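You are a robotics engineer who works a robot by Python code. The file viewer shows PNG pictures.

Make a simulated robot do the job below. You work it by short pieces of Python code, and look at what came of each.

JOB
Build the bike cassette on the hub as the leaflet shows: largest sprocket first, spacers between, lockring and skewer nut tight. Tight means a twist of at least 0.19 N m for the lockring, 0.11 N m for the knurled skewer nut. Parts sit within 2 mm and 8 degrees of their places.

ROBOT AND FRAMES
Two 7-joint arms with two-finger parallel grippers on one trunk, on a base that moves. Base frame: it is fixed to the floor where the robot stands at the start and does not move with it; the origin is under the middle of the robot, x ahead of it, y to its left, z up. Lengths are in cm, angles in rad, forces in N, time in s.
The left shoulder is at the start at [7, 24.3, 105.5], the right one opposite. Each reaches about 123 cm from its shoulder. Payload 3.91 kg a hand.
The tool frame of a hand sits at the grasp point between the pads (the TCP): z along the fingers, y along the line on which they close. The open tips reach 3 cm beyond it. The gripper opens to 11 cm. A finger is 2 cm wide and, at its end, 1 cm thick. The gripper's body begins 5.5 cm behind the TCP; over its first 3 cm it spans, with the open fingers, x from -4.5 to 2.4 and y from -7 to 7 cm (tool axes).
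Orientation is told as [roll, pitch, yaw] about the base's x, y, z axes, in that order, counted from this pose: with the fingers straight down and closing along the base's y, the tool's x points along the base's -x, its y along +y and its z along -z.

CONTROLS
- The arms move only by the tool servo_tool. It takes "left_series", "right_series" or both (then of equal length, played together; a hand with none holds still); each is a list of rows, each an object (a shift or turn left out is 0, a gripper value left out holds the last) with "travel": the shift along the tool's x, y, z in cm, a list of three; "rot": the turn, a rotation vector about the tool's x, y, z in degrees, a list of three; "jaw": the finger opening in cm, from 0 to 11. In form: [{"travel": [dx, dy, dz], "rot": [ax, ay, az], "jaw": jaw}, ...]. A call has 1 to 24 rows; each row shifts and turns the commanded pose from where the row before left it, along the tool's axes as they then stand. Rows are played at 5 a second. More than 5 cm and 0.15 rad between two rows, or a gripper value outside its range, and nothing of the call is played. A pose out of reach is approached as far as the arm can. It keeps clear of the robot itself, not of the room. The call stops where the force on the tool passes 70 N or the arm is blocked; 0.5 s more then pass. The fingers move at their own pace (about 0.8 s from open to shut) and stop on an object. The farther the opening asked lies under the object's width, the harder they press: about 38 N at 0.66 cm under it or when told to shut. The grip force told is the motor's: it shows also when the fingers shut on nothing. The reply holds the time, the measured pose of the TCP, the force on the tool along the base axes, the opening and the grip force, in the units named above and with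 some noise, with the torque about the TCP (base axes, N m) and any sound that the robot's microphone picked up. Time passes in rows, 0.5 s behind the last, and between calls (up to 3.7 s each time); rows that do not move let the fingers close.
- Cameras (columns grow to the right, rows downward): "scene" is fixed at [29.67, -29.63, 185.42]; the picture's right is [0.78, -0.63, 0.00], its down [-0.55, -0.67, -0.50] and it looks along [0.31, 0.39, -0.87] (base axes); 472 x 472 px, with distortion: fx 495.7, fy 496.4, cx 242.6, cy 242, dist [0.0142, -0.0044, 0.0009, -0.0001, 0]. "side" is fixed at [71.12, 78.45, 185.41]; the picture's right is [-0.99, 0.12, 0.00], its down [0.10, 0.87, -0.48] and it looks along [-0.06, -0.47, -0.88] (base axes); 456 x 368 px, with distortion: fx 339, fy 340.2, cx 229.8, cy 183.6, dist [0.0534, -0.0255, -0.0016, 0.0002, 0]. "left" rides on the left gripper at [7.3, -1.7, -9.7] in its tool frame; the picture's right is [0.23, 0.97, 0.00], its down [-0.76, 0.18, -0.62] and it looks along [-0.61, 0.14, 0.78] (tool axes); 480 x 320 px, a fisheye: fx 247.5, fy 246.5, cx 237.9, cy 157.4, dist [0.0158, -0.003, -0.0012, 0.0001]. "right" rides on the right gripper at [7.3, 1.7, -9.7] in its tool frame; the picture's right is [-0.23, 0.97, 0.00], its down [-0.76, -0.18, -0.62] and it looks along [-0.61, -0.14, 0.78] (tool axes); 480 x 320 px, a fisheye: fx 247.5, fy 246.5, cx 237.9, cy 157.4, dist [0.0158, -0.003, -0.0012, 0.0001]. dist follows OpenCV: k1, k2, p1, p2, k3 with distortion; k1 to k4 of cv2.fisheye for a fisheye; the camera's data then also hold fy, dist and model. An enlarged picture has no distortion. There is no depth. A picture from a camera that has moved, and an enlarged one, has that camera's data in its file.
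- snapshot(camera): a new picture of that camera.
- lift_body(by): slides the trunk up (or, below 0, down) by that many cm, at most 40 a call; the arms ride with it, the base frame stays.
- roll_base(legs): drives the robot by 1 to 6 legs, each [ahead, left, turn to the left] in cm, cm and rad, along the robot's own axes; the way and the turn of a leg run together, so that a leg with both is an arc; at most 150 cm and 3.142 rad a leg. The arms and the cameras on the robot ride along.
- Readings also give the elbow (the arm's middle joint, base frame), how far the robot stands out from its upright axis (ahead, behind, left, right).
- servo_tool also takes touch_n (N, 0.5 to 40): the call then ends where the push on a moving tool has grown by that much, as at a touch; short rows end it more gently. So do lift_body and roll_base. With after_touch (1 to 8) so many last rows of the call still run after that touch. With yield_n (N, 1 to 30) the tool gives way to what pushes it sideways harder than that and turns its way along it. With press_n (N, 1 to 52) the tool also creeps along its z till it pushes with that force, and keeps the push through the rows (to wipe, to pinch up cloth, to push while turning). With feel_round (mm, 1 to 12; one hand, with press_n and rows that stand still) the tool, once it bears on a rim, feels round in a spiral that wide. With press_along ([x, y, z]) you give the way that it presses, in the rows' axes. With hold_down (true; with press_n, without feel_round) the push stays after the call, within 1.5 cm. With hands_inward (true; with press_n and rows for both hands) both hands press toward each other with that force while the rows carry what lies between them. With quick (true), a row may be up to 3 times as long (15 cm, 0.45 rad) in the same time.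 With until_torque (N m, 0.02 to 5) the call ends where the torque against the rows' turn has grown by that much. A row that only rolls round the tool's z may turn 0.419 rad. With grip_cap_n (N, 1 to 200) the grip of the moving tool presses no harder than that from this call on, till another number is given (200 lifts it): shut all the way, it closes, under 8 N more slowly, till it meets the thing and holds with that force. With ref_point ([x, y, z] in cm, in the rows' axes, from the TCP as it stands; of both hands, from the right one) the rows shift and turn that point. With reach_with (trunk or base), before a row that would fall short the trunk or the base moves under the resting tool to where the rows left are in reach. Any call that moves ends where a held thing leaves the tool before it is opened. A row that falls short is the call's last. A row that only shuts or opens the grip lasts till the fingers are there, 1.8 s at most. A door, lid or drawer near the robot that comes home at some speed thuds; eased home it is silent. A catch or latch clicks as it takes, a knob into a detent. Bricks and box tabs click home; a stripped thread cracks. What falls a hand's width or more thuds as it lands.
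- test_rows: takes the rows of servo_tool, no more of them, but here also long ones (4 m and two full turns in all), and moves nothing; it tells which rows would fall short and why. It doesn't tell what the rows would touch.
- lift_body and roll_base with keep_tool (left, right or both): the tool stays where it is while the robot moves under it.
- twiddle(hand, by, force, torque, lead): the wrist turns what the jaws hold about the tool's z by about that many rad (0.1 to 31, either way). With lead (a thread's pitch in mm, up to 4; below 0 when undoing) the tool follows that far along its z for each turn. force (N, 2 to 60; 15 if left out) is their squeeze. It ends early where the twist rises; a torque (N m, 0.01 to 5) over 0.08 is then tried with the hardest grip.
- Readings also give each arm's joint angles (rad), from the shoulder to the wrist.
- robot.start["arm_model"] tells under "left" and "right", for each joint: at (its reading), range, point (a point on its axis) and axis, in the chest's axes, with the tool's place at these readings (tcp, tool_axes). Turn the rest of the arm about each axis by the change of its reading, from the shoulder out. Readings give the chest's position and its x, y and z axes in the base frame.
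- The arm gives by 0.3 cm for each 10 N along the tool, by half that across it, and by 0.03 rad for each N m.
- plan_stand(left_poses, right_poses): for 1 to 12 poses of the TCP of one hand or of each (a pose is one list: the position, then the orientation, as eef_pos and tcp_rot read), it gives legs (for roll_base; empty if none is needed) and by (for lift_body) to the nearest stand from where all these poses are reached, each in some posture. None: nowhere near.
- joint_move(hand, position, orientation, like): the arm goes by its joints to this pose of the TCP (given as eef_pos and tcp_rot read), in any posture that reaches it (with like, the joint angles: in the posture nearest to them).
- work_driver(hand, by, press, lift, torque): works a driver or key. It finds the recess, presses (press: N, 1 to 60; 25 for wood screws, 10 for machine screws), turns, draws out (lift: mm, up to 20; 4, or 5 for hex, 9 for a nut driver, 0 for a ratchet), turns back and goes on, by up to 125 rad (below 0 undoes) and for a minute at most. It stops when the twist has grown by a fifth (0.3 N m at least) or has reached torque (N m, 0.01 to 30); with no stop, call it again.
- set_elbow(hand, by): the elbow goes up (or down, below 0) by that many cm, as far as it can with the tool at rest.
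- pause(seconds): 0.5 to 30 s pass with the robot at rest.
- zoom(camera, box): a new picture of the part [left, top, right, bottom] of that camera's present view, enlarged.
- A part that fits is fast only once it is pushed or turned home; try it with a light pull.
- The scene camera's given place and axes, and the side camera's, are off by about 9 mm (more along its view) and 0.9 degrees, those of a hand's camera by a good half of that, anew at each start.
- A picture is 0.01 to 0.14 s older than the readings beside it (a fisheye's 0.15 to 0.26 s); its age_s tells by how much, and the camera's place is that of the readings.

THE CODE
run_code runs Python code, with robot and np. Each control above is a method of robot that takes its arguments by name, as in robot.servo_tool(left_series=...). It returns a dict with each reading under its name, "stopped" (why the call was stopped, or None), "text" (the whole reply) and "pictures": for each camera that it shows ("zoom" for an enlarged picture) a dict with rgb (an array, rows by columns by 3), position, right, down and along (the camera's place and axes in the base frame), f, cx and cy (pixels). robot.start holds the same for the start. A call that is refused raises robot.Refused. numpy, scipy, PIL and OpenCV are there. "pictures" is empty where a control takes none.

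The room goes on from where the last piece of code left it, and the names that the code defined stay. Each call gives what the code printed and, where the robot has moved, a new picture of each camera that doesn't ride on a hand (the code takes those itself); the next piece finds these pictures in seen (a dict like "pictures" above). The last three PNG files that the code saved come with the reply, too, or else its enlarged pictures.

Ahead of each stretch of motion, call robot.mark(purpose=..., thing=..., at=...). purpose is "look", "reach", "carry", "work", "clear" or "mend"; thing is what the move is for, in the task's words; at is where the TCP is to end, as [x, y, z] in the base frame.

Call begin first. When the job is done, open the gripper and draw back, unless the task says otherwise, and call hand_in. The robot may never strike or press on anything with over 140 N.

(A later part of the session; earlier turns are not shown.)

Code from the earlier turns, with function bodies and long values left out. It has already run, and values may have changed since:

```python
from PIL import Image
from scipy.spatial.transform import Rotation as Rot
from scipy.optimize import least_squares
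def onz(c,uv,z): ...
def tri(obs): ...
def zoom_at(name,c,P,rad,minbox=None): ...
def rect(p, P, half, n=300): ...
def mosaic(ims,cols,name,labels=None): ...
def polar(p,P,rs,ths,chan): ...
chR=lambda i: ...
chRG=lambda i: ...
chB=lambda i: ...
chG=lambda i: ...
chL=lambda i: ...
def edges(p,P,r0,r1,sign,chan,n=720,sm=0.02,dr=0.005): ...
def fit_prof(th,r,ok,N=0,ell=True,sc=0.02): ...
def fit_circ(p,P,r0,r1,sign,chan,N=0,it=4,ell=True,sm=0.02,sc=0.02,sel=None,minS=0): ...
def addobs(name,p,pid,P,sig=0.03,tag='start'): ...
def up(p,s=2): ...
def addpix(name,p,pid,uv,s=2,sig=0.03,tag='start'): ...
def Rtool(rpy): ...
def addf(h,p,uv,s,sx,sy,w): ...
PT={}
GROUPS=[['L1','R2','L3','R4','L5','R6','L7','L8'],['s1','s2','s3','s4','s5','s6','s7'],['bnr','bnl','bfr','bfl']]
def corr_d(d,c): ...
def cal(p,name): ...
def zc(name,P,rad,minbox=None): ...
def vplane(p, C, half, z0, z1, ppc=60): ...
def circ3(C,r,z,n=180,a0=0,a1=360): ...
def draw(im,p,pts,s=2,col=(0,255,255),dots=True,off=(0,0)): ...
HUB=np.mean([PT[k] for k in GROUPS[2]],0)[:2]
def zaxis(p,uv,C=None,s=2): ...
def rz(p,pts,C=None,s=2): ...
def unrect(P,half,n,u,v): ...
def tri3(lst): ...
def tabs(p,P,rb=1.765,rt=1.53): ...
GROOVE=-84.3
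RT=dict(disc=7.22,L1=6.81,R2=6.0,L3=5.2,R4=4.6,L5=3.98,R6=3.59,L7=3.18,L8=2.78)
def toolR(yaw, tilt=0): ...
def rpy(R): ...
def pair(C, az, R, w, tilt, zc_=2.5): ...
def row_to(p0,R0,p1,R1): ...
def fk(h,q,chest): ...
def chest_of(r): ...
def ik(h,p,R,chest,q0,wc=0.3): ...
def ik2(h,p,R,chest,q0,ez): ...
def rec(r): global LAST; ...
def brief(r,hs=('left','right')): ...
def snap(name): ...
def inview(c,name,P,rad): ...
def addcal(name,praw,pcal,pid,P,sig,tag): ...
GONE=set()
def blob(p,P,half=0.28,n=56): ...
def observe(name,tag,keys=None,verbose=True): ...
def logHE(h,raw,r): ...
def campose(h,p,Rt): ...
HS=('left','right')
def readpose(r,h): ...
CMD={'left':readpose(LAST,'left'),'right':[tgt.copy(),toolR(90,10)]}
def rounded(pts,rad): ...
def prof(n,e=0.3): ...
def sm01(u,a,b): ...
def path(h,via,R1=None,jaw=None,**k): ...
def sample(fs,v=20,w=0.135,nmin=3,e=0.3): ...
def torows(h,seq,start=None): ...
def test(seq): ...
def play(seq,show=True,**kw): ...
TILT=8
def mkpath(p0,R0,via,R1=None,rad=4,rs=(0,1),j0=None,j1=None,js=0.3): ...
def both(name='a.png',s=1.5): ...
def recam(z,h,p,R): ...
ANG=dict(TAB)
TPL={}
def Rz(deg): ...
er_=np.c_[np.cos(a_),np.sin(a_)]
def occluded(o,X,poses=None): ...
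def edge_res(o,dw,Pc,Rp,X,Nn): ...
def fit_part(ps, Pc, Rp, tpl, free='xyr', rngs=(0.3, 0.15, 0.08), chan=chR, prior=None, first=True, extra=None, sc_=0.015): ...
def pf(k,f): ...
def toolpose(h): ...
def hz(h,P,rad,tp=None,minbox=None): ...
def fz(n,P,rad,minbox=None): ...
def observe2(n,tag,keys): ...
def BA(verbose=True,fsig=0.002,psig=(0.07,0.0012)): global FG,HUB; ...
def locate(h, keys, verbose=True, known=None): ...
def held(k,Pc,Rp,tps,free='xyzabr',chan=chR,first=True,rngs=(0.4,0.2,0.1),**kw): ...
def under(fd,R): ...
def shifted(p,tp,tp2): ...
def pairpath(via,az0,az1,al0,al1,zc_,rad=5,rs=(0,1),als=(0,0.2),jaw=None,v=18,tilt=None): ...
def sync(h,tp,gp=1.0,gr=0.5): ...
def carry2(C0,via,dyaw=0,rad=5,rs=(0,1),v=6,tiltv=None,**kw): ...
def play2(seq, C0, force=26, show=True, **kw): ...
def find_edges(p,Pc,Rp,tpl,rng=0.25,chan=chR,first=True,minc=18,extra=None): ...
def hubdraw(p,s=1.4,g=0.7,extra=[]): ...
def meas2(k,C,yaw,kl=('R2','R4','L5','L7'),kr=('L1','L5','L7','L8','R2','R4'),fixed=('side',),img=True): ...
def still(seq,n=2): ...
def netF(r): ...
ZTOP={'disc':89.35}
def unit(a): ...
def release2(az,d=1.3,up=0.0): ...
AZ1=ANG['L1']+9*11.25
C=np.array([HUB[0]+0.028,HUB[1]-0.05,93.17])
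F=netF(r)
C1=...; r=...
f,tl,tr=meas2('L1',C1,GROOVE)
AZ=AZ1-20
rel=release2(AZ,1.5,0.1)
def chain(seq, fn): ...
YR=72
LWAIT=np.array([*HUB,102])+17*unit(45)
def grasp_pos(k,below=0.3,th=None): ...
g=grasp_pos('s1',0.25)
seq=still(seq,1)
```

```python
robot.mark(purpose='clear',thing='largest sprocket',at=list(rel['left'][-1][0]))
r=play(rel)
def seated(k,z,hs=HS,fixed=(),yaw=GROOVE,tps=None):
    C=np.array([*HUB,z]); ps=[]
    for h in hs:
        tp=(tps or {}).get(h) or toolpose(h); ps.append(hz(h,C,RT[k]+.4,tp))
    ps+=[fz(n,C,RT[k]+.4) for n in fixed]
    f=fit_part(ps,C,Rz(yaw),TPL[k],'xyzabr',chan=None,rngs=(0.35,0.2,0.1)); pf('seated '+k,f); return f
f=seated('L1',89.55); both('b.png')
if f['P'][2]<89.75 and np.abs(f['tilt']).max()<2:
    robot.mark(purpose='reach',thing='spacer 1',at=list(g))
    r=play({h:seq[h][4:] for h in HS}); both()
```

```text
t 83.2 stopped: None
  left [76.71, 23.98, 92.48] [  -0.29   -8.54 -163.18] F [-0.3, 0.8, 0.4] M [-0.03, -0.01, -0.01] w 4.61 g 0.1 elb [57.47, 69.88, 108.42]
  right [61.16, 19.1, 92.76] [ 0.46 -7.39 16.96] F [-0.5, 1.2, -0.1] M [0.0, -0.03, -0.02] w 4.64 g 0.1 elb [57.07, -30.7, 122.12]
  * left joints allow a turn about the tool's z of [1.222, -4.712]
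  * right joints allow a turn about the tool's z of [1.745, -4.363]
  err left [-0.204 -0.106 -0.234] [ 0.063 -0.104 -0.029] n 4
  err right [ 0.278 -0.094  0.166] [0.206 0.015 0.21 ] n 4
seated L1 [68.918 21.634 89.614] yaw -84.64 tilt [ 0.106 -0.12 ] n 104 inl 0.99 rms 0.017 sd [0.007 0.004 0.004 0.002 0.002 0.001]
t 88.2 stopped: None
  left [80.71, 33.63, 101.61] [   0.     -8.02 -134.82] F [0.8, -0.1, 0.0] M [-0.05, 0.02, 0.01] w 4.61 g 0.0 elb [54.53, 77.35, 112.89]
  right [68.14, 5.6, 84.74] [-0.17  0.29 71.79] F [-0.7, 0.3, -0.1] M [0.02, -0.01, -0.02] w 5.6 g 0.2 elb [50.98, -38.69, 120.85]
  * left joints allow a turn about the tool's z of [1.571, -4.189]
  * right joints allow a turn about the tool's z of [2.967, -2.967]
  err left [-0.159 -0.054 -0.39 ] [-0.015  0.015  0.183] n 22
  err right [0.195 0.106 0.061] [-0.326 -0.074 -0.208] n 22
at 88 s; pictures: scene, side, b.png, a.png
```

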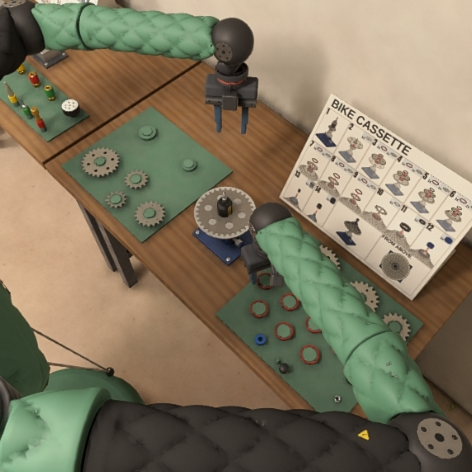

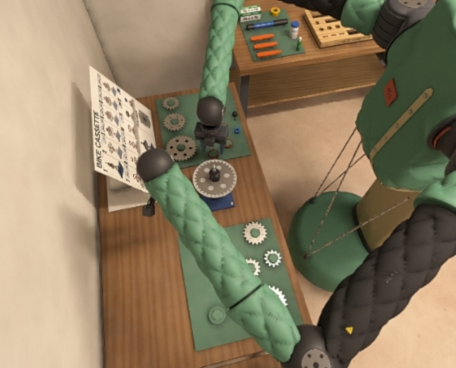

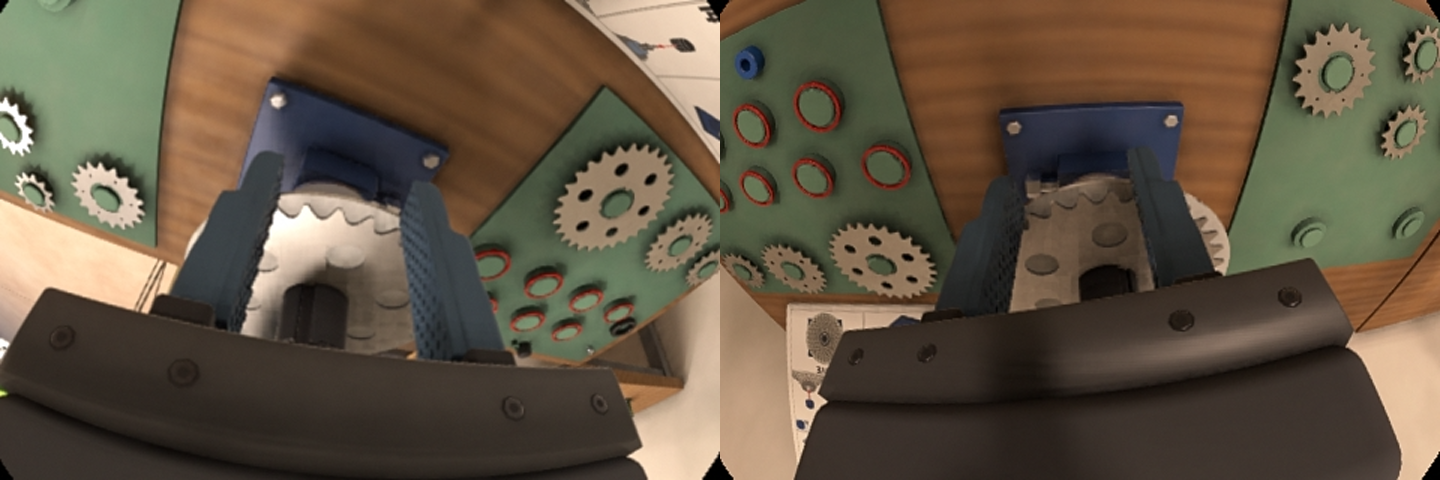

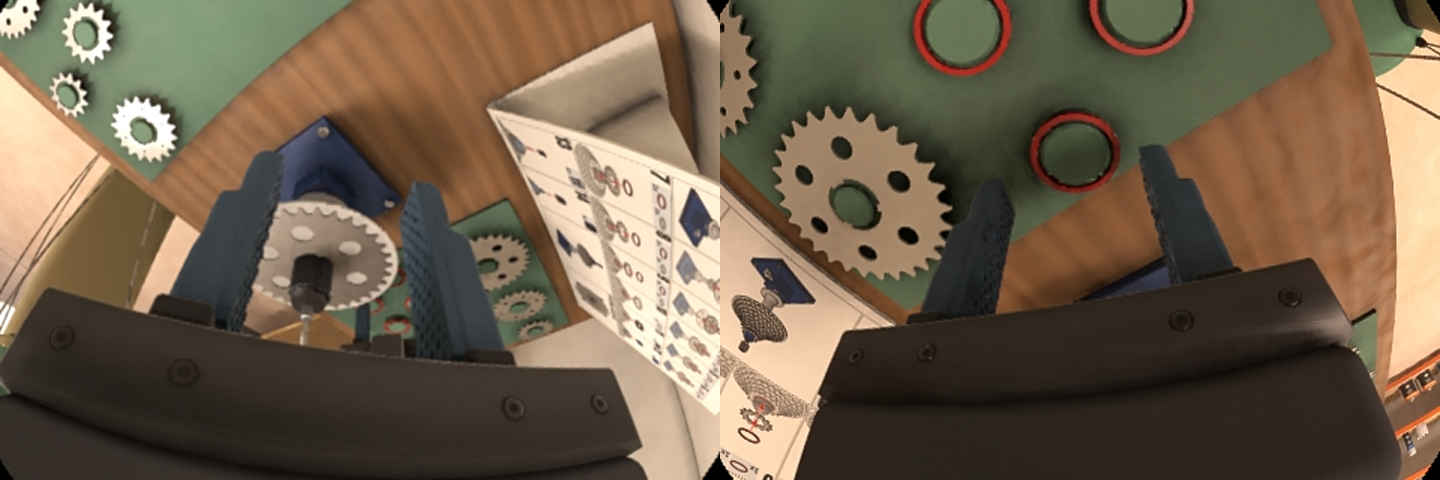

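```python
f=seated('L1',89.55,hs=(),fixed=('scene','side'))
KN={'L1':(f['P'],f['R'])}; ZTOP['L1']=f['P'][2]
tl=locate('left',['L5','L7','L8','R2']); f=seated('L1',89.55,hs=('left',),tps={'left':tl}); sync('left',tl)
tr=locate('right',['R2'])
p=hz('right',PT['s1'],2.4,tr); im=np.ascontiguousarray(np.clip(255*(up(p,2)/255.)**0.6,0,255).astype(np.uint8))
for r_,z_ in[(2.07,0),(1.78,0),(2.07,-0.28)]: draw(im,p,circ3(PT['s1'],r_,PT['s1'][2]+z_,60),2)
Image.fromarray(im).save('a.png')
th,ro,s_,ok=edges(p,PT['s1'],1.9,2.4,-1,chRG,n=72); th,ri,s_,ok=edges(p,PT['s1'],1.5,1.95,1,chRG,n=72)
print(np.c_[np.degrees(th),ro,ri][::3])
```

```text
seated L1 [68.828 21.657 89.525] yaw -84.41 tilt [0.032 0.016] n 461 inl 0.83 rms 0.017 sd [0.002 0.002 0.003 0.001 0.001 0.   ]
locate left 4 corr [-0.064  0.035 -0.023] [0.037 0.    0.019] | vs CMD [-0.178 -0.005 -0.316] [ 0.051 -0.03   0.207]
seated L1 [68.848 21.69  89.54 ] yaw -84.44 tilt [0.017 0.039] n 156 inl 0.92 rms 0.010 sd [0.013 0.015 0.015 0.001 0.001 0.001]
locate right 1 corr [-0.038  0.031  0.005] [0.024 0.005 0.001] | vs CMD [0.19  0.197 0.052] [-0.329 -0.042 -0.226]
[[  0.      2.075   1.695]
 [ 15.      2.085   1.67 ]
 [ 30.      2.075   1.66 ]
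 [ 45.      2.075   1.64 ]
 [ 60.      2.08    1.645]
 [ 75.      2.075   1.645]
 [ 90.      2.07    1.655]
 [105.      2.07    1.795]
 [120.      2.065   1.79 ]
 [135.      2.055   1.785]
 [150.      2.055   1.775]
 [165.      2.05    1.77 ]
 [180.      2.055   1.765]
 [195.      2.09    1.77 ]
 [210.      2.115   1.76 ]
 [225.      2.125   1.76 ]
 [240.      2.13    1.765]
 [255.      2.04    1.755]
 [270.      2.04    1.76 ]
 [285.      2.085   1.765]
 [300.      2.06    1.77 ]
 [315.      2.055   1.78 ]
 [330.      2.065   1.77 ]
 [345.      2.065   1.73 ]]
at 88 s; pictures: a.png
```

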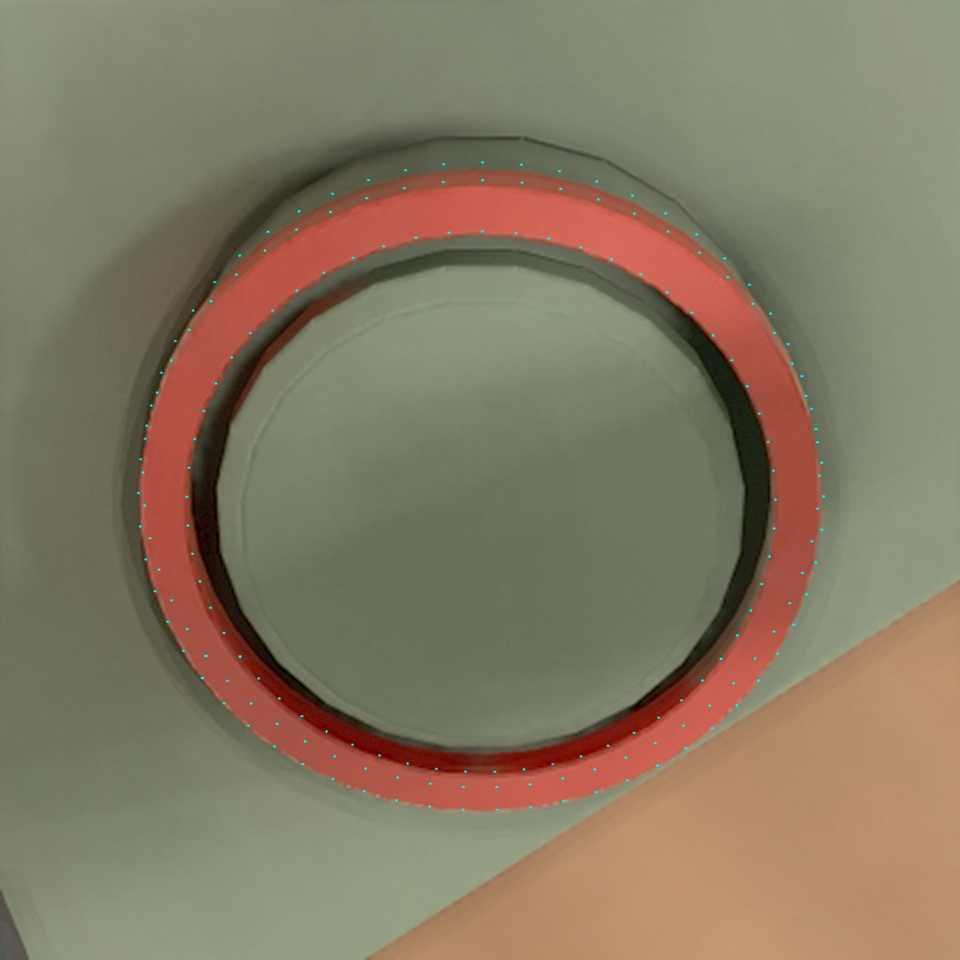

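```python
for k in GROUPS[1]: TPL[k]=(np.r_[2.06*er_,1.772*er_],np.r_[er_,-er_]); RT[k]=2.06
def fit_sp(ps,C,R=None,free='xyzab',prior=(1,1,.15,.03,.03,1)):
    R=np.eye(3) if R is None else R
    f=fit_part(ps,C,R,TPL['s1'],'xy',rngs=(0.5,0.3,0.15),chan=chRG,first=False,sc_=0.04)
    if f is None: return None
    return fit_part(ps,f['P'],R,TPL['s1'],free,rngs=(0.12,0.09,0.06),chan=None,prior=prior,sc_=0.01)
f=fit_sp([p],PT['s1']); pf('s1',f)
sync('right',tr,1,0.7)
def grip_seq(h,g,R,jaw,v=5,nclose=1):
    s=sample({h:path(h,[g],R)},v=v)
    s[h]+=[(np.array(g),R,jaw)]+[(np.array(g),R,None)]*nclose
    return s
g=np.array([*f['P'][:2],82.19])
robot.mark(purpose='reach',thing='spacer 1',at=list(g))
r=play(grip_seq('right',g,toolR(YR),3.7))
tr=locate('right',['R2']); f=fit_sp([hz('right',PT['s1'],2.4,tr)],PT['s1']); pf('s1',f); INH=tr[1].T@(f['P']-tr[0]); print('in tool',INH)
Image.fromarray(up(hz('right',PT['s1'],3.5,tr))).save('a.png')
```

```text
s1 [67.953  5.503 79.725] yaw 0.00 tilt [-0.111 -0.095] n 120 inl 0.96 rms 0.006 sd [0.005 0.007 0.018 0.004 0.004]
t 89.9 stopped: None
  right [68.07, 5.24, 82.2] [ 0.06 -0.11 72.31] F [-0.9, -0.5, -0.4] M [-0.02, 0.04, 0.01] w 4.01 g 18.7 elb [50.45, -38.74, 119.39]
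  * left_mean force [0.16, -0.48, 0.01]
  * right_mean force [-0.94, 0.46, 0.01]
  * right joints allow a turn about the tool's z of [2.967, -2.967]
  err right [ 0.117 -0.263  0.01 ] [0.127 0.019 0.307] n 6
locate right 1 corr [-0.032  0.067 -0.047] [ 0.033 -0.005 -0.033] | vs CMD [ 0.045 -0.089 -0.004] [ 0.183 -0.089  0.284]
s1 [68.019  5.462 79.769] yaw -0.00 tilt [-0.159  0.031] n 94 inl 0.78 rms 0.005 sd [0.008 0.011 0.023 0.004 0.003]
in tool [-0.043 -0.004  2.417]
at 90 s; pictures: scene, side, a.png
```

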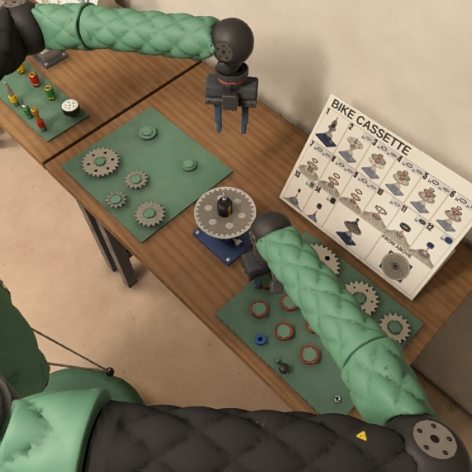

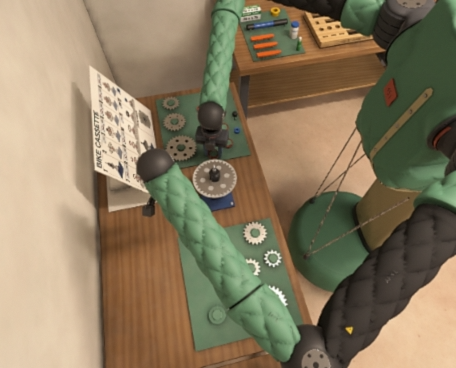

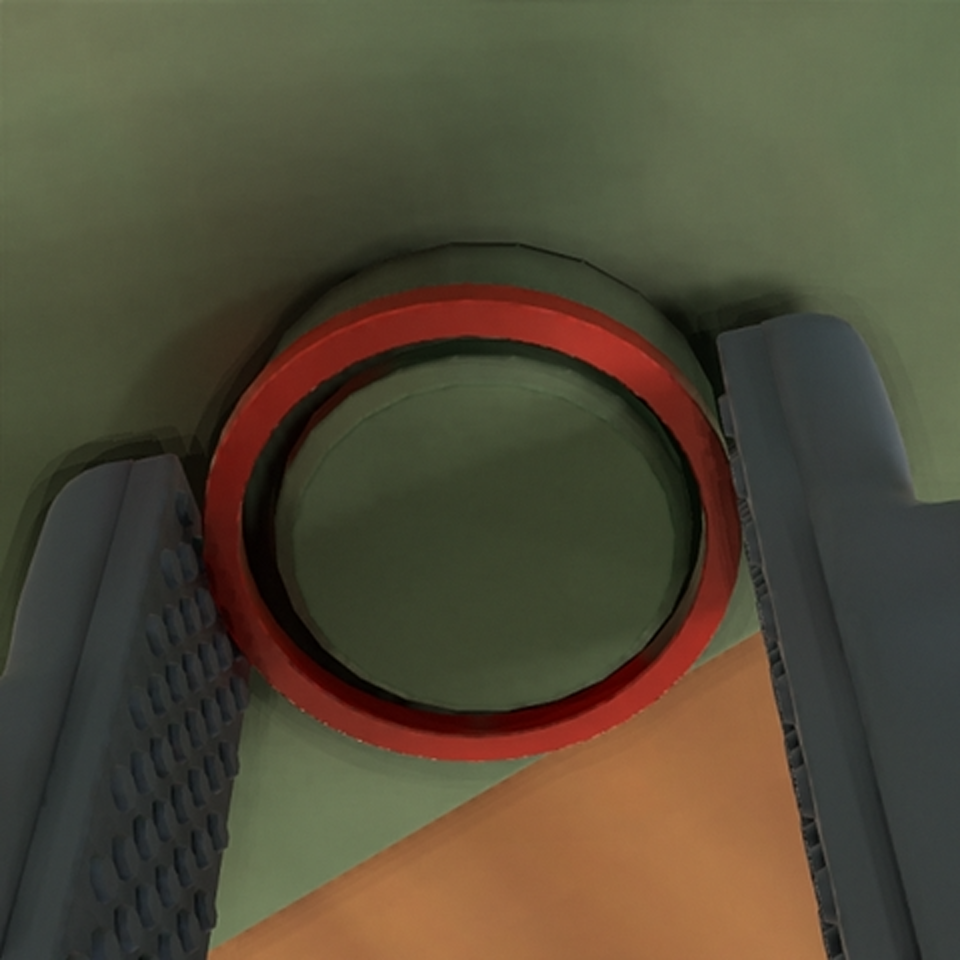

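```python
GONE.add('s1'); sync('right',tr,1,0.5)
def to_hub(h,inh,R,ztop=94.0,clear=101.3,v=16):
    p0=CMD[h][0]; end=np.array([*HUB,ztop])-R@inh; d=p0[:2]-HUB; L=np.linalg.norm(d); d/=L
    via=[p0+[0,0,4.5],[*(HUB+d*min(11,L*0.7)),clear],[*end[:2],clear],end]
    return still(sample({h:path(h,via,R,rad=[3,6,3],rs=(0.12,0.8))},v=v),2)
seq=to_hub('right',INH,toolR(YR)); print(test(seq)); print(np.array([s[0] for s in seq['right']]))
robot.mark(purpose='carry',thing='spacer 1',at=list(seq['right'][-1][0]))
r=play(seq); both('b.png')
tl=locate('left',['L5','L7','L8','L1'],known=KN); tr=locate('right',['R2','L1','s2','s5'],known=KN)
C=np.array([*HUB,94.0]); pr_=hz('right',C,2.4,tr); pl_=hz('left',C,2.4,tl)
for nm,ps in(('right',[pr_]),('left',[pl_]),('both',[pr_,pl_])):
    f=fit_sp(ps,C); pf(nm,f); print('   off',f['P'][:2]-HUB,'in tool',tr[1].T@(f['P']-tr[0]))
bore=f['P']+circ3((0,0),1.772,0,50)@f['R'].T
mosaic([hubdraw(p,extra=[bore]) for p in(pl_,pr_)],2,'a.png')
```

```text
every row is in reach
[[ 67.998   5.414  82.432]
 [ 67.998   5.414  83.506]
 [ 68.003   5.512  85.522]
 [ 68.03    6.02   88.209]
 [ 68.08    6.991  91.063]
 [ 68.134   8.016  93.91 ]
 [ 68.19    9.097  96.735]
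 [ 68.278  10.79   99.224]
 [ 68.407  13.317 100.832]
 [ 68.559  16.287 101.3  ]
 [ 68.712  19.296 101.252]
 [ 68.818  21.388  99.728]
 [ 68.83   21.623  97.737]
 [ 68.83   21.623  96.663]
 [ 68.83   21.623  96.417]
 [ 68.83   21.623  96.417]
 [ 68.83   21.623  96.417]]
t 94.1 stopped: None
  right [68.98, 21.55, 96.44] [-0.06 -0.11 72.31] F [0.0, -0.6, -0.7] M [0.0, 0.0, 0.0] w 4.01 g 18.3 elb [59.38, -26.91, 126.37]
  * left_mean force [0.15, -0.05, 0.15]
  * right_mean force [0.0, -0.05, 0.03]
  * right joints allow a turn about the tool's z of [2.793, -3.142]
  err right [ 0.15  -0.073  0.023] [ 0.092 -0.09   0.307] n 17
locate left 4 corr [-0.039 -0.022  0.019] [ 0.022 -0.03  -0.004] | vs CMD [-0.005  0.098  0.01 ] [-0.04  -0.027  0.105]
locate right 2 corr [-0.031  0.155  0.014] [ 0.056 -0.021  0.054] | vs CMD [0.147 0.087 0.035] [ 0.168 -0.12   0.323]
right [68.992 21.759 94.043] yaw 0.00 tilt [-0.061 -0.155] n 95 inl 0.74 rms 0.007 sd [0.008 0.012 0.024 0.005 0.004]
   off [0.144 0.096] in tool [-0.043  0.004  2.409]
left [69.106 21.906 94.144] yaw -0.00 tilt [0.19  0.006] n 58 inl 0.97 rms 0.010 sd [0.048 0.05  0.043 0.002 0.002]
   off [0.258 0.243] in tool [-0.218 -0.061  2.309]
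both [68.994 21.768 94.032] yaw 0.00 tilt [-0.116  0.026] n 150 inl 0.82 rms 0.009 sd [0.002 0.002 0.002 0.001 0.002]
   off [0.146 0.105] in tool [-0.052  0.005  2.42 ]
at 94 s; pictures: scene, side, b.png, a.png
```

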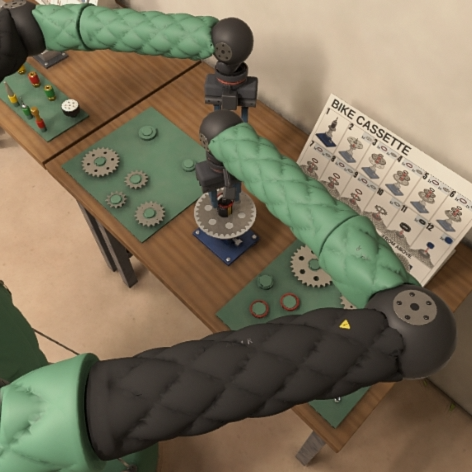

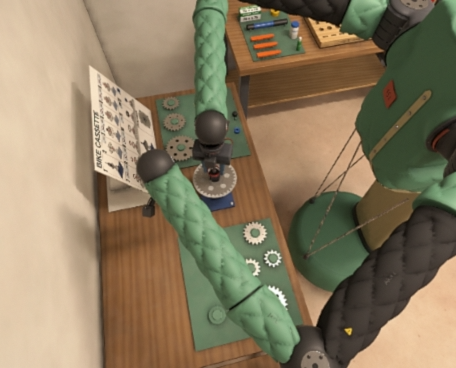

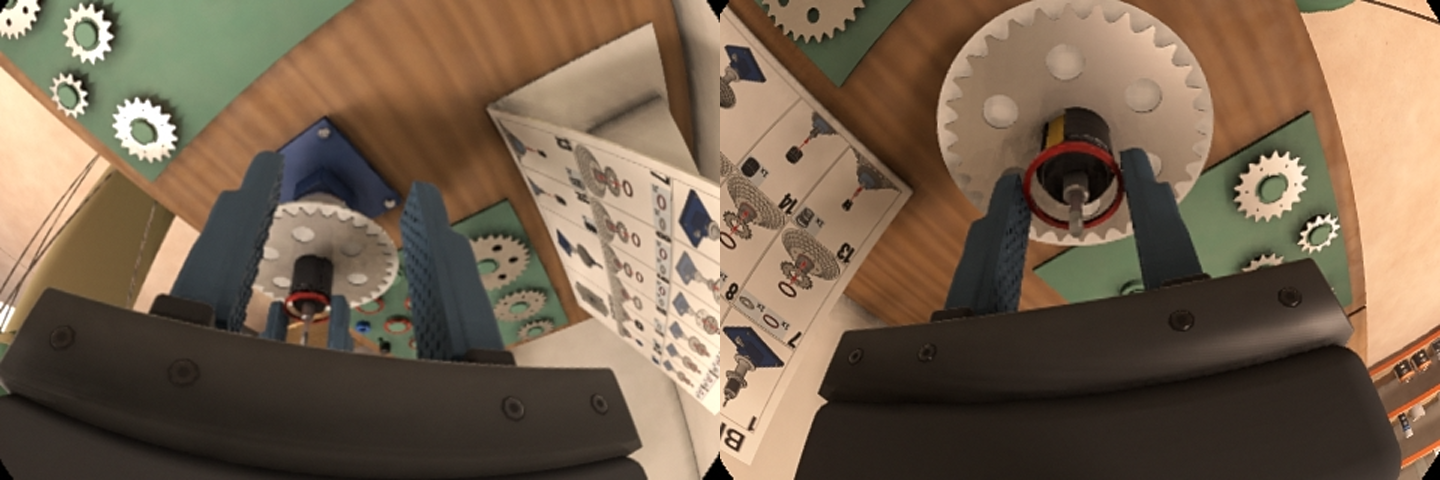

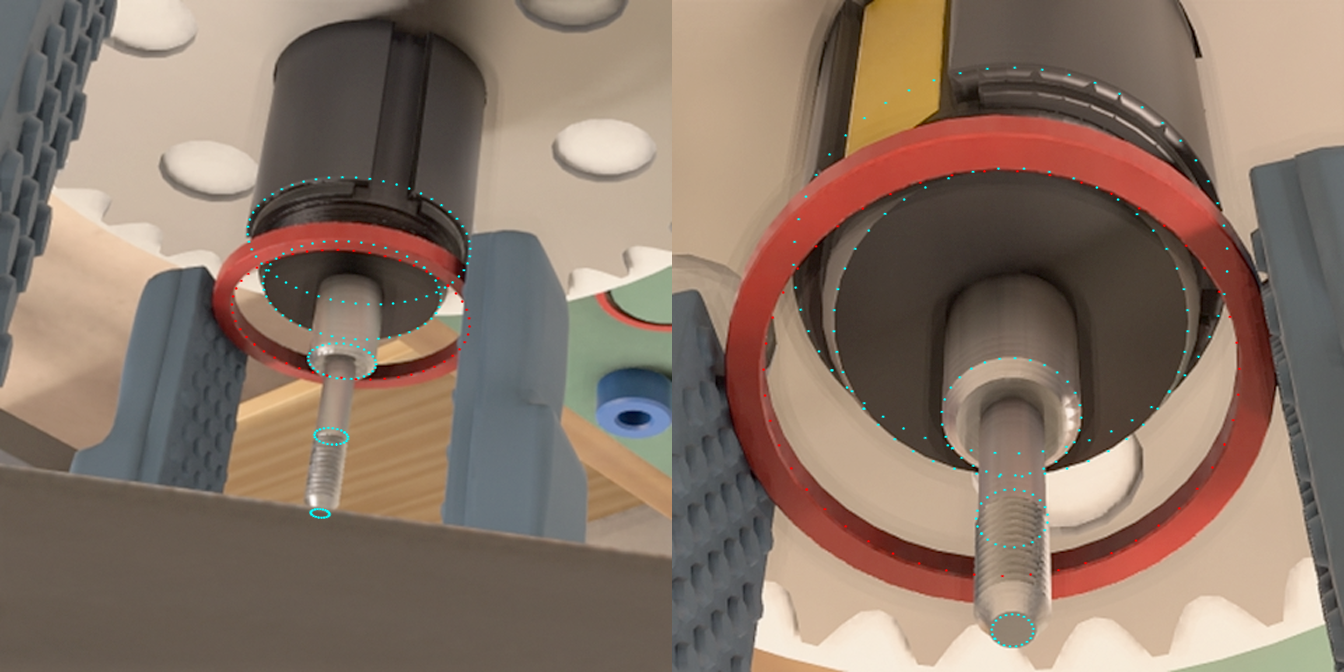

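```python
def locate(h,keys,verbose=True,known=None):
    tp=toolpose(h); E=[]; used=[]; known=KN if known is None else known
    c=cal(recam(snap(h),h,*tp),h)
    for k in keys:
        if k in GONE and k not in known: continue
        Pk,Rk=known.get(k) or (PT[k],Rz(ANG[k]))
        if inview(c,h,Pk,RT[k])<0.3: continue
        p=hz(h,Pk,RT[k]+0.4,tp)
        if k in GROUPS[1]: f=fit_sp([p],Pk,free='xyz')
        else: f=fit_part([p],Pk,Rk,TPL[k],'xyz',rngs=(0.35,0.2,0.1),chan=None if k in known else chR)
        if f is None or f['n']<20 or f['inl']<0.6 or np.linalg.norm(f['P']-Pk)>0.6: continue
        _,i,dw,uv=f['E'][0]; g=np.abs(f['e'])<0.035; E.append((p['position'],dw[g],Pk,Rk,TPL[k][0][i[g]],TPL[k][1][i[g]])); used.append(k)
    def f(x):
        Q=Rot.from_rotvec(x[3:]).as_matrix()
        return np.concatenate([edge_res(tp[0]+x[:3]+Q@(o-tp[0]),dw@Q.T,Pk,Rk,X,Nn)/0.05 for o,dw,Pk,Rk,X,Nn in E]+[x/([.08]*3+[.001]*3)])
    x=least_squares(f,np.zeros(6),x_scale=[1,1,1,.02,.02,.02]).x
    out=[tp[0]+x[:3],Rot.from_rotvec(x[3:]).as_matrix()@tp[1]]
    if verbose: print('locate',h,used,'corr',x[:3],np.degrees(x[3:]),'| vs CMD',out[0]-CMD[h][0],np.degrees(Rot.from_matrix(out[1]@CMD[h][1].T).as_rotvec()))
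    return out
for k in GROUPS[1]: PT[k][2]=79.73
TOP=['L1']
def meas1(h,k,C,inh=None,other=None,img=True):
    keys=TOP[-1:]+(['L5','L7','L8','R2'] if h=='right' else ['R4','R6','s2','s3','s5','s6','L5'])
    tp=locate(h,keys); rad=RT[k]+.35; ps=[hz(h,C,rad,tp)]
    if RT[k]>3: ps.append(hz(h,C,2.2,tp))
    if other: o='left' if h=='right' else 'right'; ps.append(hz(o,C,rad,other))
    C0=C if inh is None else tp[0]+tp[1]@inh
    if k in GROUPS[1]: f=fit_sp(ps,C0)
    else: f=fit_part(ps,C0,Rz(GROOVE),TPL[k],'xyzabr',chan=None,rngs=(0.3,0.15,0.08),prior=(1,1,.15,.03,.03,.2))
    pf(k,f); print('   off',f['P'][:2]-HUB,'in tool',tp[1].T@(f['P']-tp[0]))
    if img:
        bore=f['P']+circ3((0,0),1.772,0,50)@f['R'].T
        mosaic([hubdraw(p,extra=[bore]) for p in ps],len(ps),'a.png')
    return f,tp
def part_move(h,f,tp,via,v,dyaw=0,tiltv=(0,0),rad=0.1,**kw):
    # move the held part's middle through via
    sync(h,tp,1,0); C0=f['P']; p,R=CMD[h]
    Q1=Rz(dyaw)@Rot.from_rotvec(np.radians([*tiltv,0])).as_matrix(); g=mkpath(C0,np.eye(3),via,Q1,rad=rad,rs=kw.pop('rs',(0,0.6)))
    def ff(u): c,Q,_=g(u); return c+Q@(p-C0),Q@R,None
    return sample({h:ff},v=v,**kw)
robot.mark(purpose='carry',thing='spacer 1',at=[*HUB,92.6])
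r=play(still(part_move('right',f,tr,[[*HUB,93.6],[*HUB,93.25]],1.8),1))
f,tr=meas1('right','s1',np.array([*HUB,93.25]),INH,tl)
```

```text
t 95.2 stopped: None
  right [68.81, 21.63, 95.67] [-0.06  0.   72.31] F [-0.7, -0.4, -0.5] M [0.03, 0.01, -0.01] w 4.01 g 18.4 elb [59.13, -26.91, 125.69]
  * right joints allow a turn about the tool's z of [2.793, -3.142]
  err right [-0.021  0.025  0.001] [-0.018 -0.055  0.307] n 5
locate right ['L1', 'L5', 'L8'] corr [-0.097 -0.066  0.034] [ 0.045 -0.021 -0.014] | vs CMD [-0.081 -0.053  0.067] [ 0.123 -0.072  0.267]
s1 [68.765 21.604 93.313] yaw -0.00 tilt [-0.189  0.081] n 151 inl 0.81 rms 0.009 sd [0.002 0.002 0.002 0.001 0.002]
   off [-0.082 -0.06 ] in tool [-0.047  0.002  2.424]
at 95 s; pictures: scene, side, a.png
```

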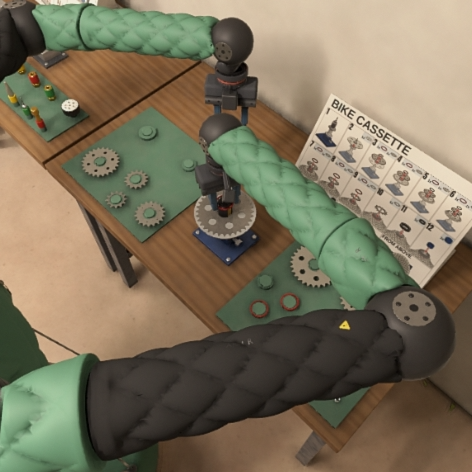

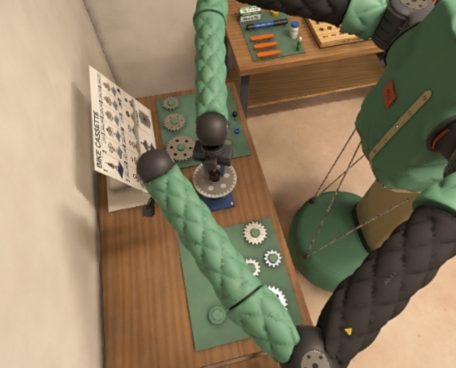

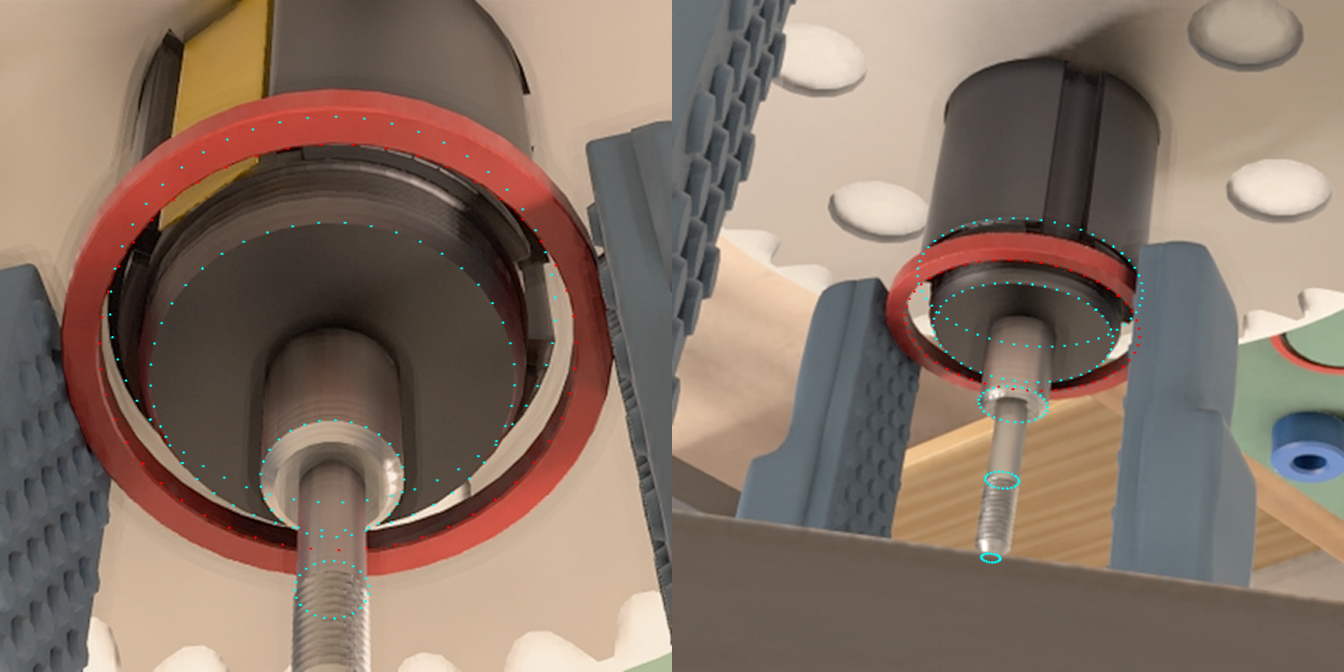

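```python
def descend(h,f,tp,zend,gain=0.6,zl=92.45,dyaw=0,tiltv=(0,0),touch=6):
    C=f['P']; c=C[:2]+gain*(HUB-C[:2]); sync(h,tp,1,0); p,R=CMD[h]
    Q=Rz(dyaw)@Rot.from_rotvec(np.radians([*tiltv,0])).as_matrix()
    zs=[C[2]-0.08]
    while zs[-1]>zend+1e-6: zs.append(max(zend,zs[-1]-(0.2 if zs[-1]>zl else 0.48)))
    return play({h:[(np.array([*c,z])+Q@(p-C),Q@R,None) for z in zs]},touch_n=touch)
zend=ZTOP['L1']+0.08+(3-2.42)
r=descend('right',f,tr,zend)
f,tr=meas1('right','s1',np.array([*HUB,zend]),INH,tl); print(zend)
```

```text
t 97.6 stopped: None
  right [68.84, 21.59, 92.71] [-0.06 -0.23 72.31] F [-0.1, 3.2, 1.5] M [0.13, -0.01, -0.02] w 4.01 g 18.0 elb [59.48, -26.56, 124.38]
  * right joints allow a turn about the tool's z of [2.793, -3.142]
  err right [0.04  0.001 0.101] [ 0.201 -0.125  0.307] n 10
locate right ['L1', 'L5'] corr [-0.024 -0.059  0.139] [ 0.124 -0.001 -0.049] | vs CMD [ 0.007 -0.047  0.221] [ 0.358 -0.116  0.285]
s1 [68.809 21.606 90.402] yaw 0.00 tilt [-0.016  0.163] n 97 inl 0.77 rms 0.010 sd [0.005 0.004 0.005 0.004 0.004]
   off [-0.039 -0.057] in tool [-0.046  0.017  2.427]
90.18510816744073
at 98 s; pictures: scene, side, a.png
```

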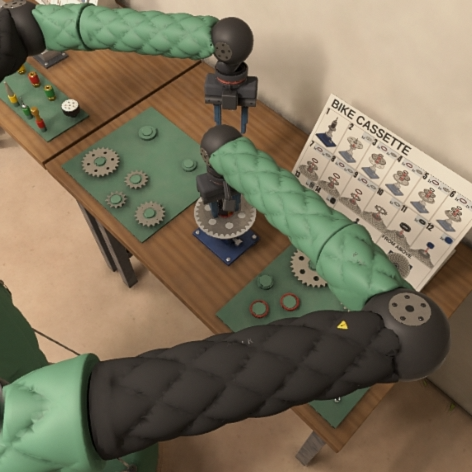

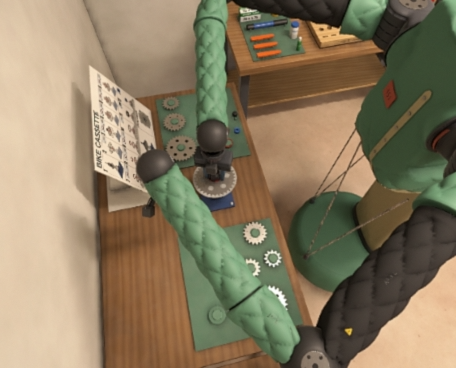

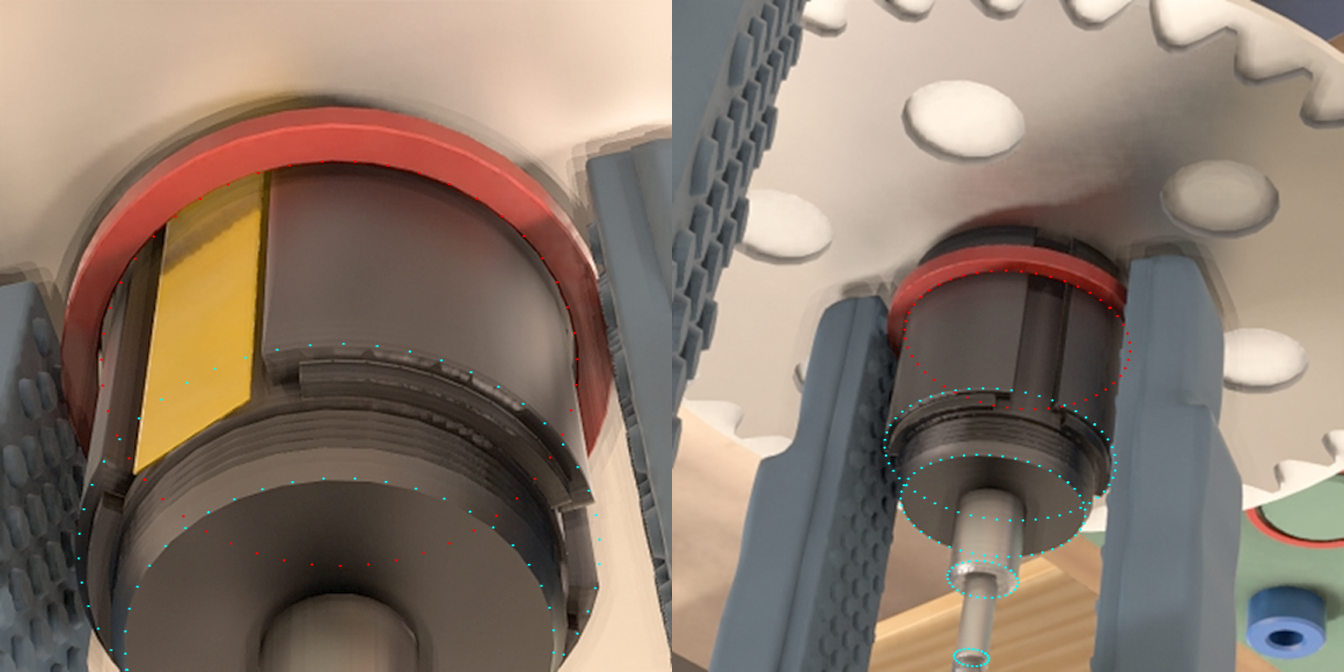

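```python
def open_seq(h,jaw,n=2): return {h:[(CMD[h][0].copy(),CMD[h][1],jaw)]+[(CMD[h][0].copy(),CMD[h][1],None)]*(n-1)}
robot.mark(purpose='clear',thing='spacer 1',at=list(CMD['right'][0]))
r=play(open_seq('right',4.6,1))
C=np.array([*HUB,89.83]); tr=locate('right',['L1','L5']); f=fit_sp([hz('right',C,2.4,tr),hz('left',C,2.4,tl)],C); pf('s1 seated',f); sync('right',tr,1,0.5)
AZ2=ANG['R2']+12*360/28; cR=PT['R2']-[0,0,0.09]; ZC=2.5
AL2=np.sqrt(5.98**2-2.3**2)
q=pair(cR+[0,0,3],AZ2,AL2+0.3,4.6,TILT,ZC); p0=CMD['right'][0]; u=CMD['right'][1][:,0]
seq=still(sample({'left':path('left',[[83,16,98],q['left'][0]+[0,0,5],q['left'][0]],q['left'][1],rad=[7,3]),
  'right':path('right',[p0+[0,0,2]+0.3*u,p0+[0,0,2.5]+7*u,q['right'][0]+[-2,0,7],q['right'][0]],q['right'][1],rad=[1.5,4,4],rs=(0.3,0.9))},v=15),1)
print(AZ2,len(seq['left']),test(seq))
for a,b in zip(seq['left'],seq['right']): print(a[0],b[0],np.degrees(rpy(b[1])))
ZTOP['s1']=f['P'][2]
if abs(f['P'][2]-89.83)<0.12:
    robot.mark(purpose='reach',thing='second sprocket',at=list(q['right'][0]))
    r=play(seq); both()
```

```text
t 98.2 stopped: None
  right [68.78, 21.35, 92.61] [ 0.23  0.11 72.19] F [0.7, 1.1, -0.5] M [-0.02, -0.02, 0.0] w 4.61 g 0.0 elb [59.4, -26.66, 124.16]
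  * left_mean force [-0.24, 0.0, 0.2]
  * right_mean force [0.54, 1.91, 0.66]
  * right joints allow a turn about the tool's z of [2.793, -3.142]
  err right [-0.02  -0.239  0.001] [-0.039  0.253  0.192] n 1
locate right ['L1', 'L5'] corr [-0.03   0.125  0.07 ] [ 0.032 -0.013  0.034] | vs CMD [-0.003 -0.109  0.029] [-0.051  0.225  0.277]
s1 seated [68.829 21.636 89.815] yaw 0.00 tilt [-0.4   -0.289] n 127 inl 0.81 rms 0.011 sd [0.004 0.005 0.004 0.004 0.003]
54.949665004255124 18 every row is in reach
[ 80.714  33.497 101.646] [68.788 21.453 92.826] [ 0.099  0.059 72.139]
[ 80.82   32.688 101.477] [68.734 21.286 93.652] [ 0.099  0.059 72.139]
[ 81.024  31.122 101.151] [68.374 20.167 94.685] [ 0.099  0.059 72.139]
[ 81.315  28.898 100.687] [67.665 17.964 94.894] [ 0.099  0.059 72.139]
[ 81.657  26.279 100.142] [67.237 15.272 94.951] [ 0.099  0.059 72.139]
[82.01  23.577 99.579] [67.59  12.486 94.724] [ 0.099  0.059 72.139]
[82.36  20.889 98.949] [68.484  9.839 94.309] [-0.01  -0.666 70.583]
[82.697 18.269 98.075] [69.449  7.22  93.87 ] [-0.131 -1.713 68.35 ]
[83.014 15.759 96.918] [70.415  4.601 93.43 ] [-0.223 -2.966 65.688]
[83.304 13.411 95.457] [71.38   1.981 92.991] [-0.256 -4.308 62.841]
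[83.562 11.261 93.711] [72.345 -0.638 92.551] [-0.224 -5.62  60.051]
[83.806  9.206 91.85 ] [73.38  -3.095 91.687] [-0.141 -6.786 57.562]
[83.995  7.611 89.706] [74.415 -4.498 89.639] [-0.045 -7.665 55.673]
[84.062  7.044 87.501] [75.109 -4.705 87.439] [ 0.   -8.   54.95]
[84.066  7.016 85.89 ] [75.559 -4.705 85.865] [ 0.   -8.   54.95]
[84.066  7.016 85.056] [75.791 -4.705 85.052] [ 0.   -8.   54.95]
[84.066  7.016 84.868] [75.844 -4.705 84.868] [ 0.   -8.   54.95]
[84.066  7.016 84.868] [75.844 -4.705 84.868] [ 0.   -8.   54.95]
t 102.5 stopped: None
  left [84.05, 6.86, 84.89] [  -0.06   -7.91 -125.36] F [-0.8, -0.5, 0.5] M [0.03, -0.04, 0.0] w 4.61 g 0.1 elb [61.19, 53.62, 104.51]
  right [75.9, -4.62, 84.88] [-0.06 -8.14 55.  ] F [-1.3, -0.1, 0.1] M [-0.04, -0.03, 0.0] w 4.61 g 0.0 elb [44.85, -44.41, 120.84]
  * left joints allow a turn about the tool's z of [1.92, -4.363]
  * right joints allow a turn about the tool's z of [2.967, -2.967]
  err left [-0.016 -0.156  0.022] [ 0.109 -0.007 -0.321] n 18
  err right [0.056 0.085 0.012] [ 0.079 -0.125  0.046] n 18
at 103 s; pictures: scene, side, a.png
```

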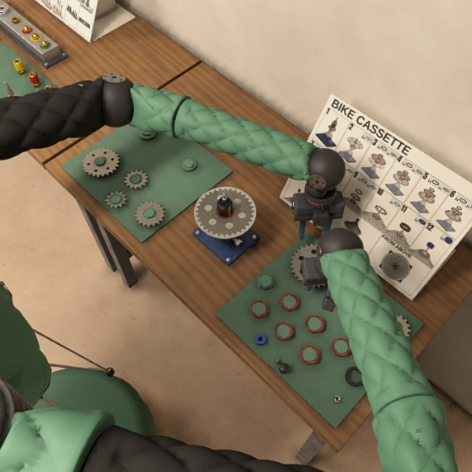

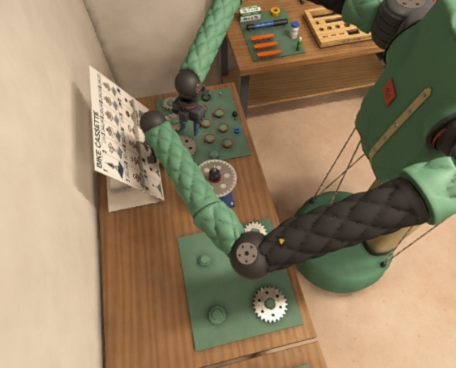

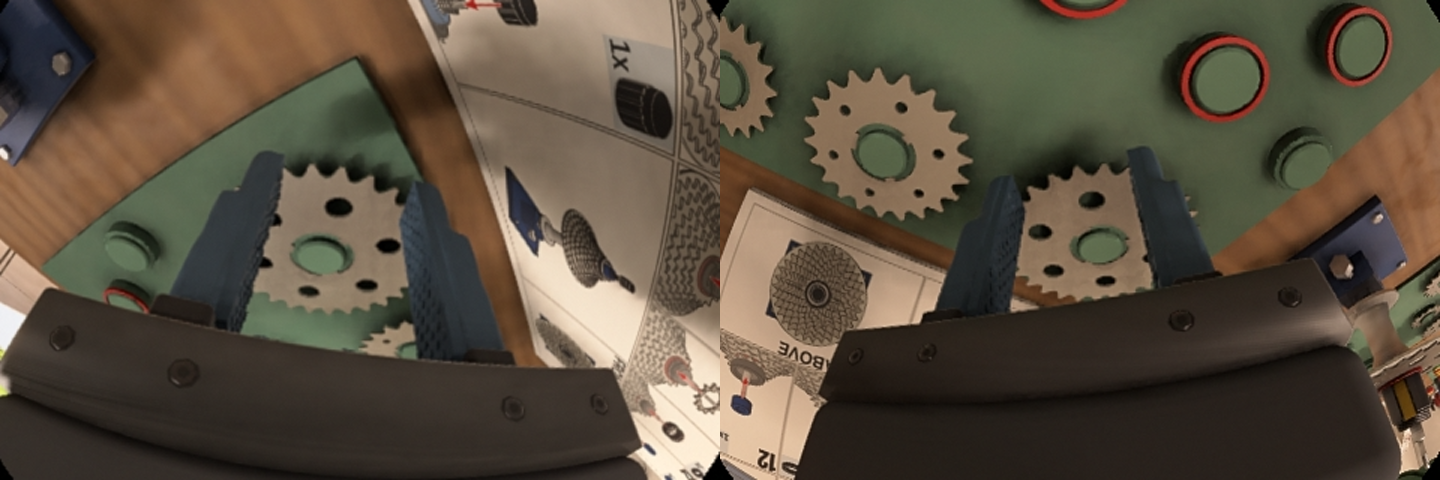

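```python
tl=locate('left',['R2','R4']); tr=locate('right',['R2','R4','s2','s5'])
c=cal(recam(snap('left'),'left',*tl),'left'); e=onz(c,np.array([(418,10),(480,190),(533,350)])/1.5,78.2); print('leaflet foot u',e@unit(5.7))
def leaf_clear(tp):
    pts=np.array([(9.8,.7,-8),(9.8,-4,-8),(2.4,7.3,-5.5),(1,3.4,3)])@tp[1].T+tp[0]
    return (88.85+0.566*(pts[:,2]-78.4)-pts@unit(5.7))*0.87
sync('left',tl); sync('right',tr)
qa=pair(cR,AZ2,AL2+0.2,4.6,TILT,ZC); qb=pair(cR,AZ2,5.2,4.6,TILT,ZC); print(leaf_clear(qa['left']))
if leaf_clear(qa['left']).min()>1 and (e@unit(5.7)).min()>88.3:
    s1_=sample({h:path(h,[qa[h][0]],qa[h][1]) for h in HS},v=5)
    s2_={h:[(qa[h][0]+(qb[h][0]-qa[h][0])*u,qa[h][1],None) for u in(0.3,0.7,1)] for h in HS}
    robot.mark(purpose='reach',thing='second sprocket',at=list(qb['right'][0]))
    r=play({h:s1_[h]+s2_[h] for h in HS})
    if not r['stopped'] and max(abs(r[h+'_wrist_force'][2]) for h in HS)<5:
        r=play2({h:[(*CMD[h],None)]*4 for h in HS},cR)
    tl=locate('left',['s2']); tr=locate('right',['R4','s2','s5'])
    o=held('R2',PT['R2'],Rz(ANG['R2']),{'left':tl,'right':tr},chan=None)
both()
```

```text
locate left ['R2'] corr [-0.022 -0.012  0.026] [ 0.002 -0.    -0.013] | vs CMD [ 0.061 -0.141  0.03 ] [ 0.129 -0.008 -0.418]
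locate right ['R2', 'R4', 's2', 's5'] corr [-0.122 -0.238 -0.022] [-0.005 -0.003 -0.034] | vs CMD [-0.085 -0.102 -0.035] [ 0.09  -0.054  0.008]
leaflet foot u [89.149 88.577 88.853]
[2.307 5.405 1.604 1.585]
t 104.5 stopped: None
  left [83.69, 6.72, 82.06] [  -0.23   -7.56 -124.96] F [2.0, 5.0, -0.3] M [0.15, -0.07, -0.07] w 4.61 g 0.6 elb [60.48, 53.31, 103.23]
  right [76.14, -4.29, 81.81] [-0.06 -7.85 54.83] F [-3.2, -5.7, 1.5] M [-0.13, 0.09, 0.0] w 4.65 g 0.2 elb [45.42, -43.71, 119.26]
  * left joints allow a turn about the tool's z of [1.92, -4.538]
  * right joints allow a turn about the tool's z of [2.967, -2.967]
  err left [-0.02   0.212  0.192] [ 0.488 -0.065  0.057] n 8
  err right [-0.06  -0.093 -0.058] [-0.156  0.04  -0.126] n 8
t 105.5 stopped: None
  left [83.91, 6.71, 82.04] [  -0.29   -6.7  -124.68] F [13.1, 20.0, 0.8] M [0.51, -0.29, -0.08] w 4.62 g 1.0 elb [61.07, 53.29, 103.39]
  right [76.22, -4.18, 81.77] [-0.06 -6.93 54.83] F [-14.8, -19.6, 3.9] M [-0.47, 0.3, 0.09] w 4.68 g 1.6 elb [45.91, -43.03, 119.28]
  * left_mean force [11.04, 16.53, 1.18]
  * right_mean force [-12.07, -17.13, 2.59]
  * left joints allow a turn about the tool's z of [1.92, -4.538]
  * right joints allow a turn about the tool's z of [2.967, -2.967]
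  err left [0.2   0.202 0.172] [ 1.226 -0.508  0.338] n 4
  err right [ 0.02   0.017 -0.098] [-0.906  0.567 -0.125] n 4
locate left [] corr [0. 0. 0.] [0. 0. 0.] | vs CMD [0.216 0.228 0.205] [ 1.249 -0.536  0.279]
locate right ['R4', 's2'] corr [ 0.025  0.032 -0.027] [ 0.008 -0.015 -0.026] | vs CMD [ 0.109  0.119 -0.051] [-0.884  0.595 -0.081]
left R2 [80.149  1.311 79.677] yaw -98.58 tilt [ 0.292 -0.137] n 92 inl 0.93 rms 0.007 sd [0.01  0.019 0.014 0.001 0.002 0.001]
    in tool [-6.286  0.003  3.147]
right R2 [80.06   1.324 79.643] yaw -98.60 tilt [ 0.13 -0.05] n 52 inl 0.98 rms 0.009 sd [0.029 0.025 0.031 0.003 0.003 0.002]
    in tool [-6.266  0.042  2.952]
at 106 s; pictures: scene, side, a.png
```

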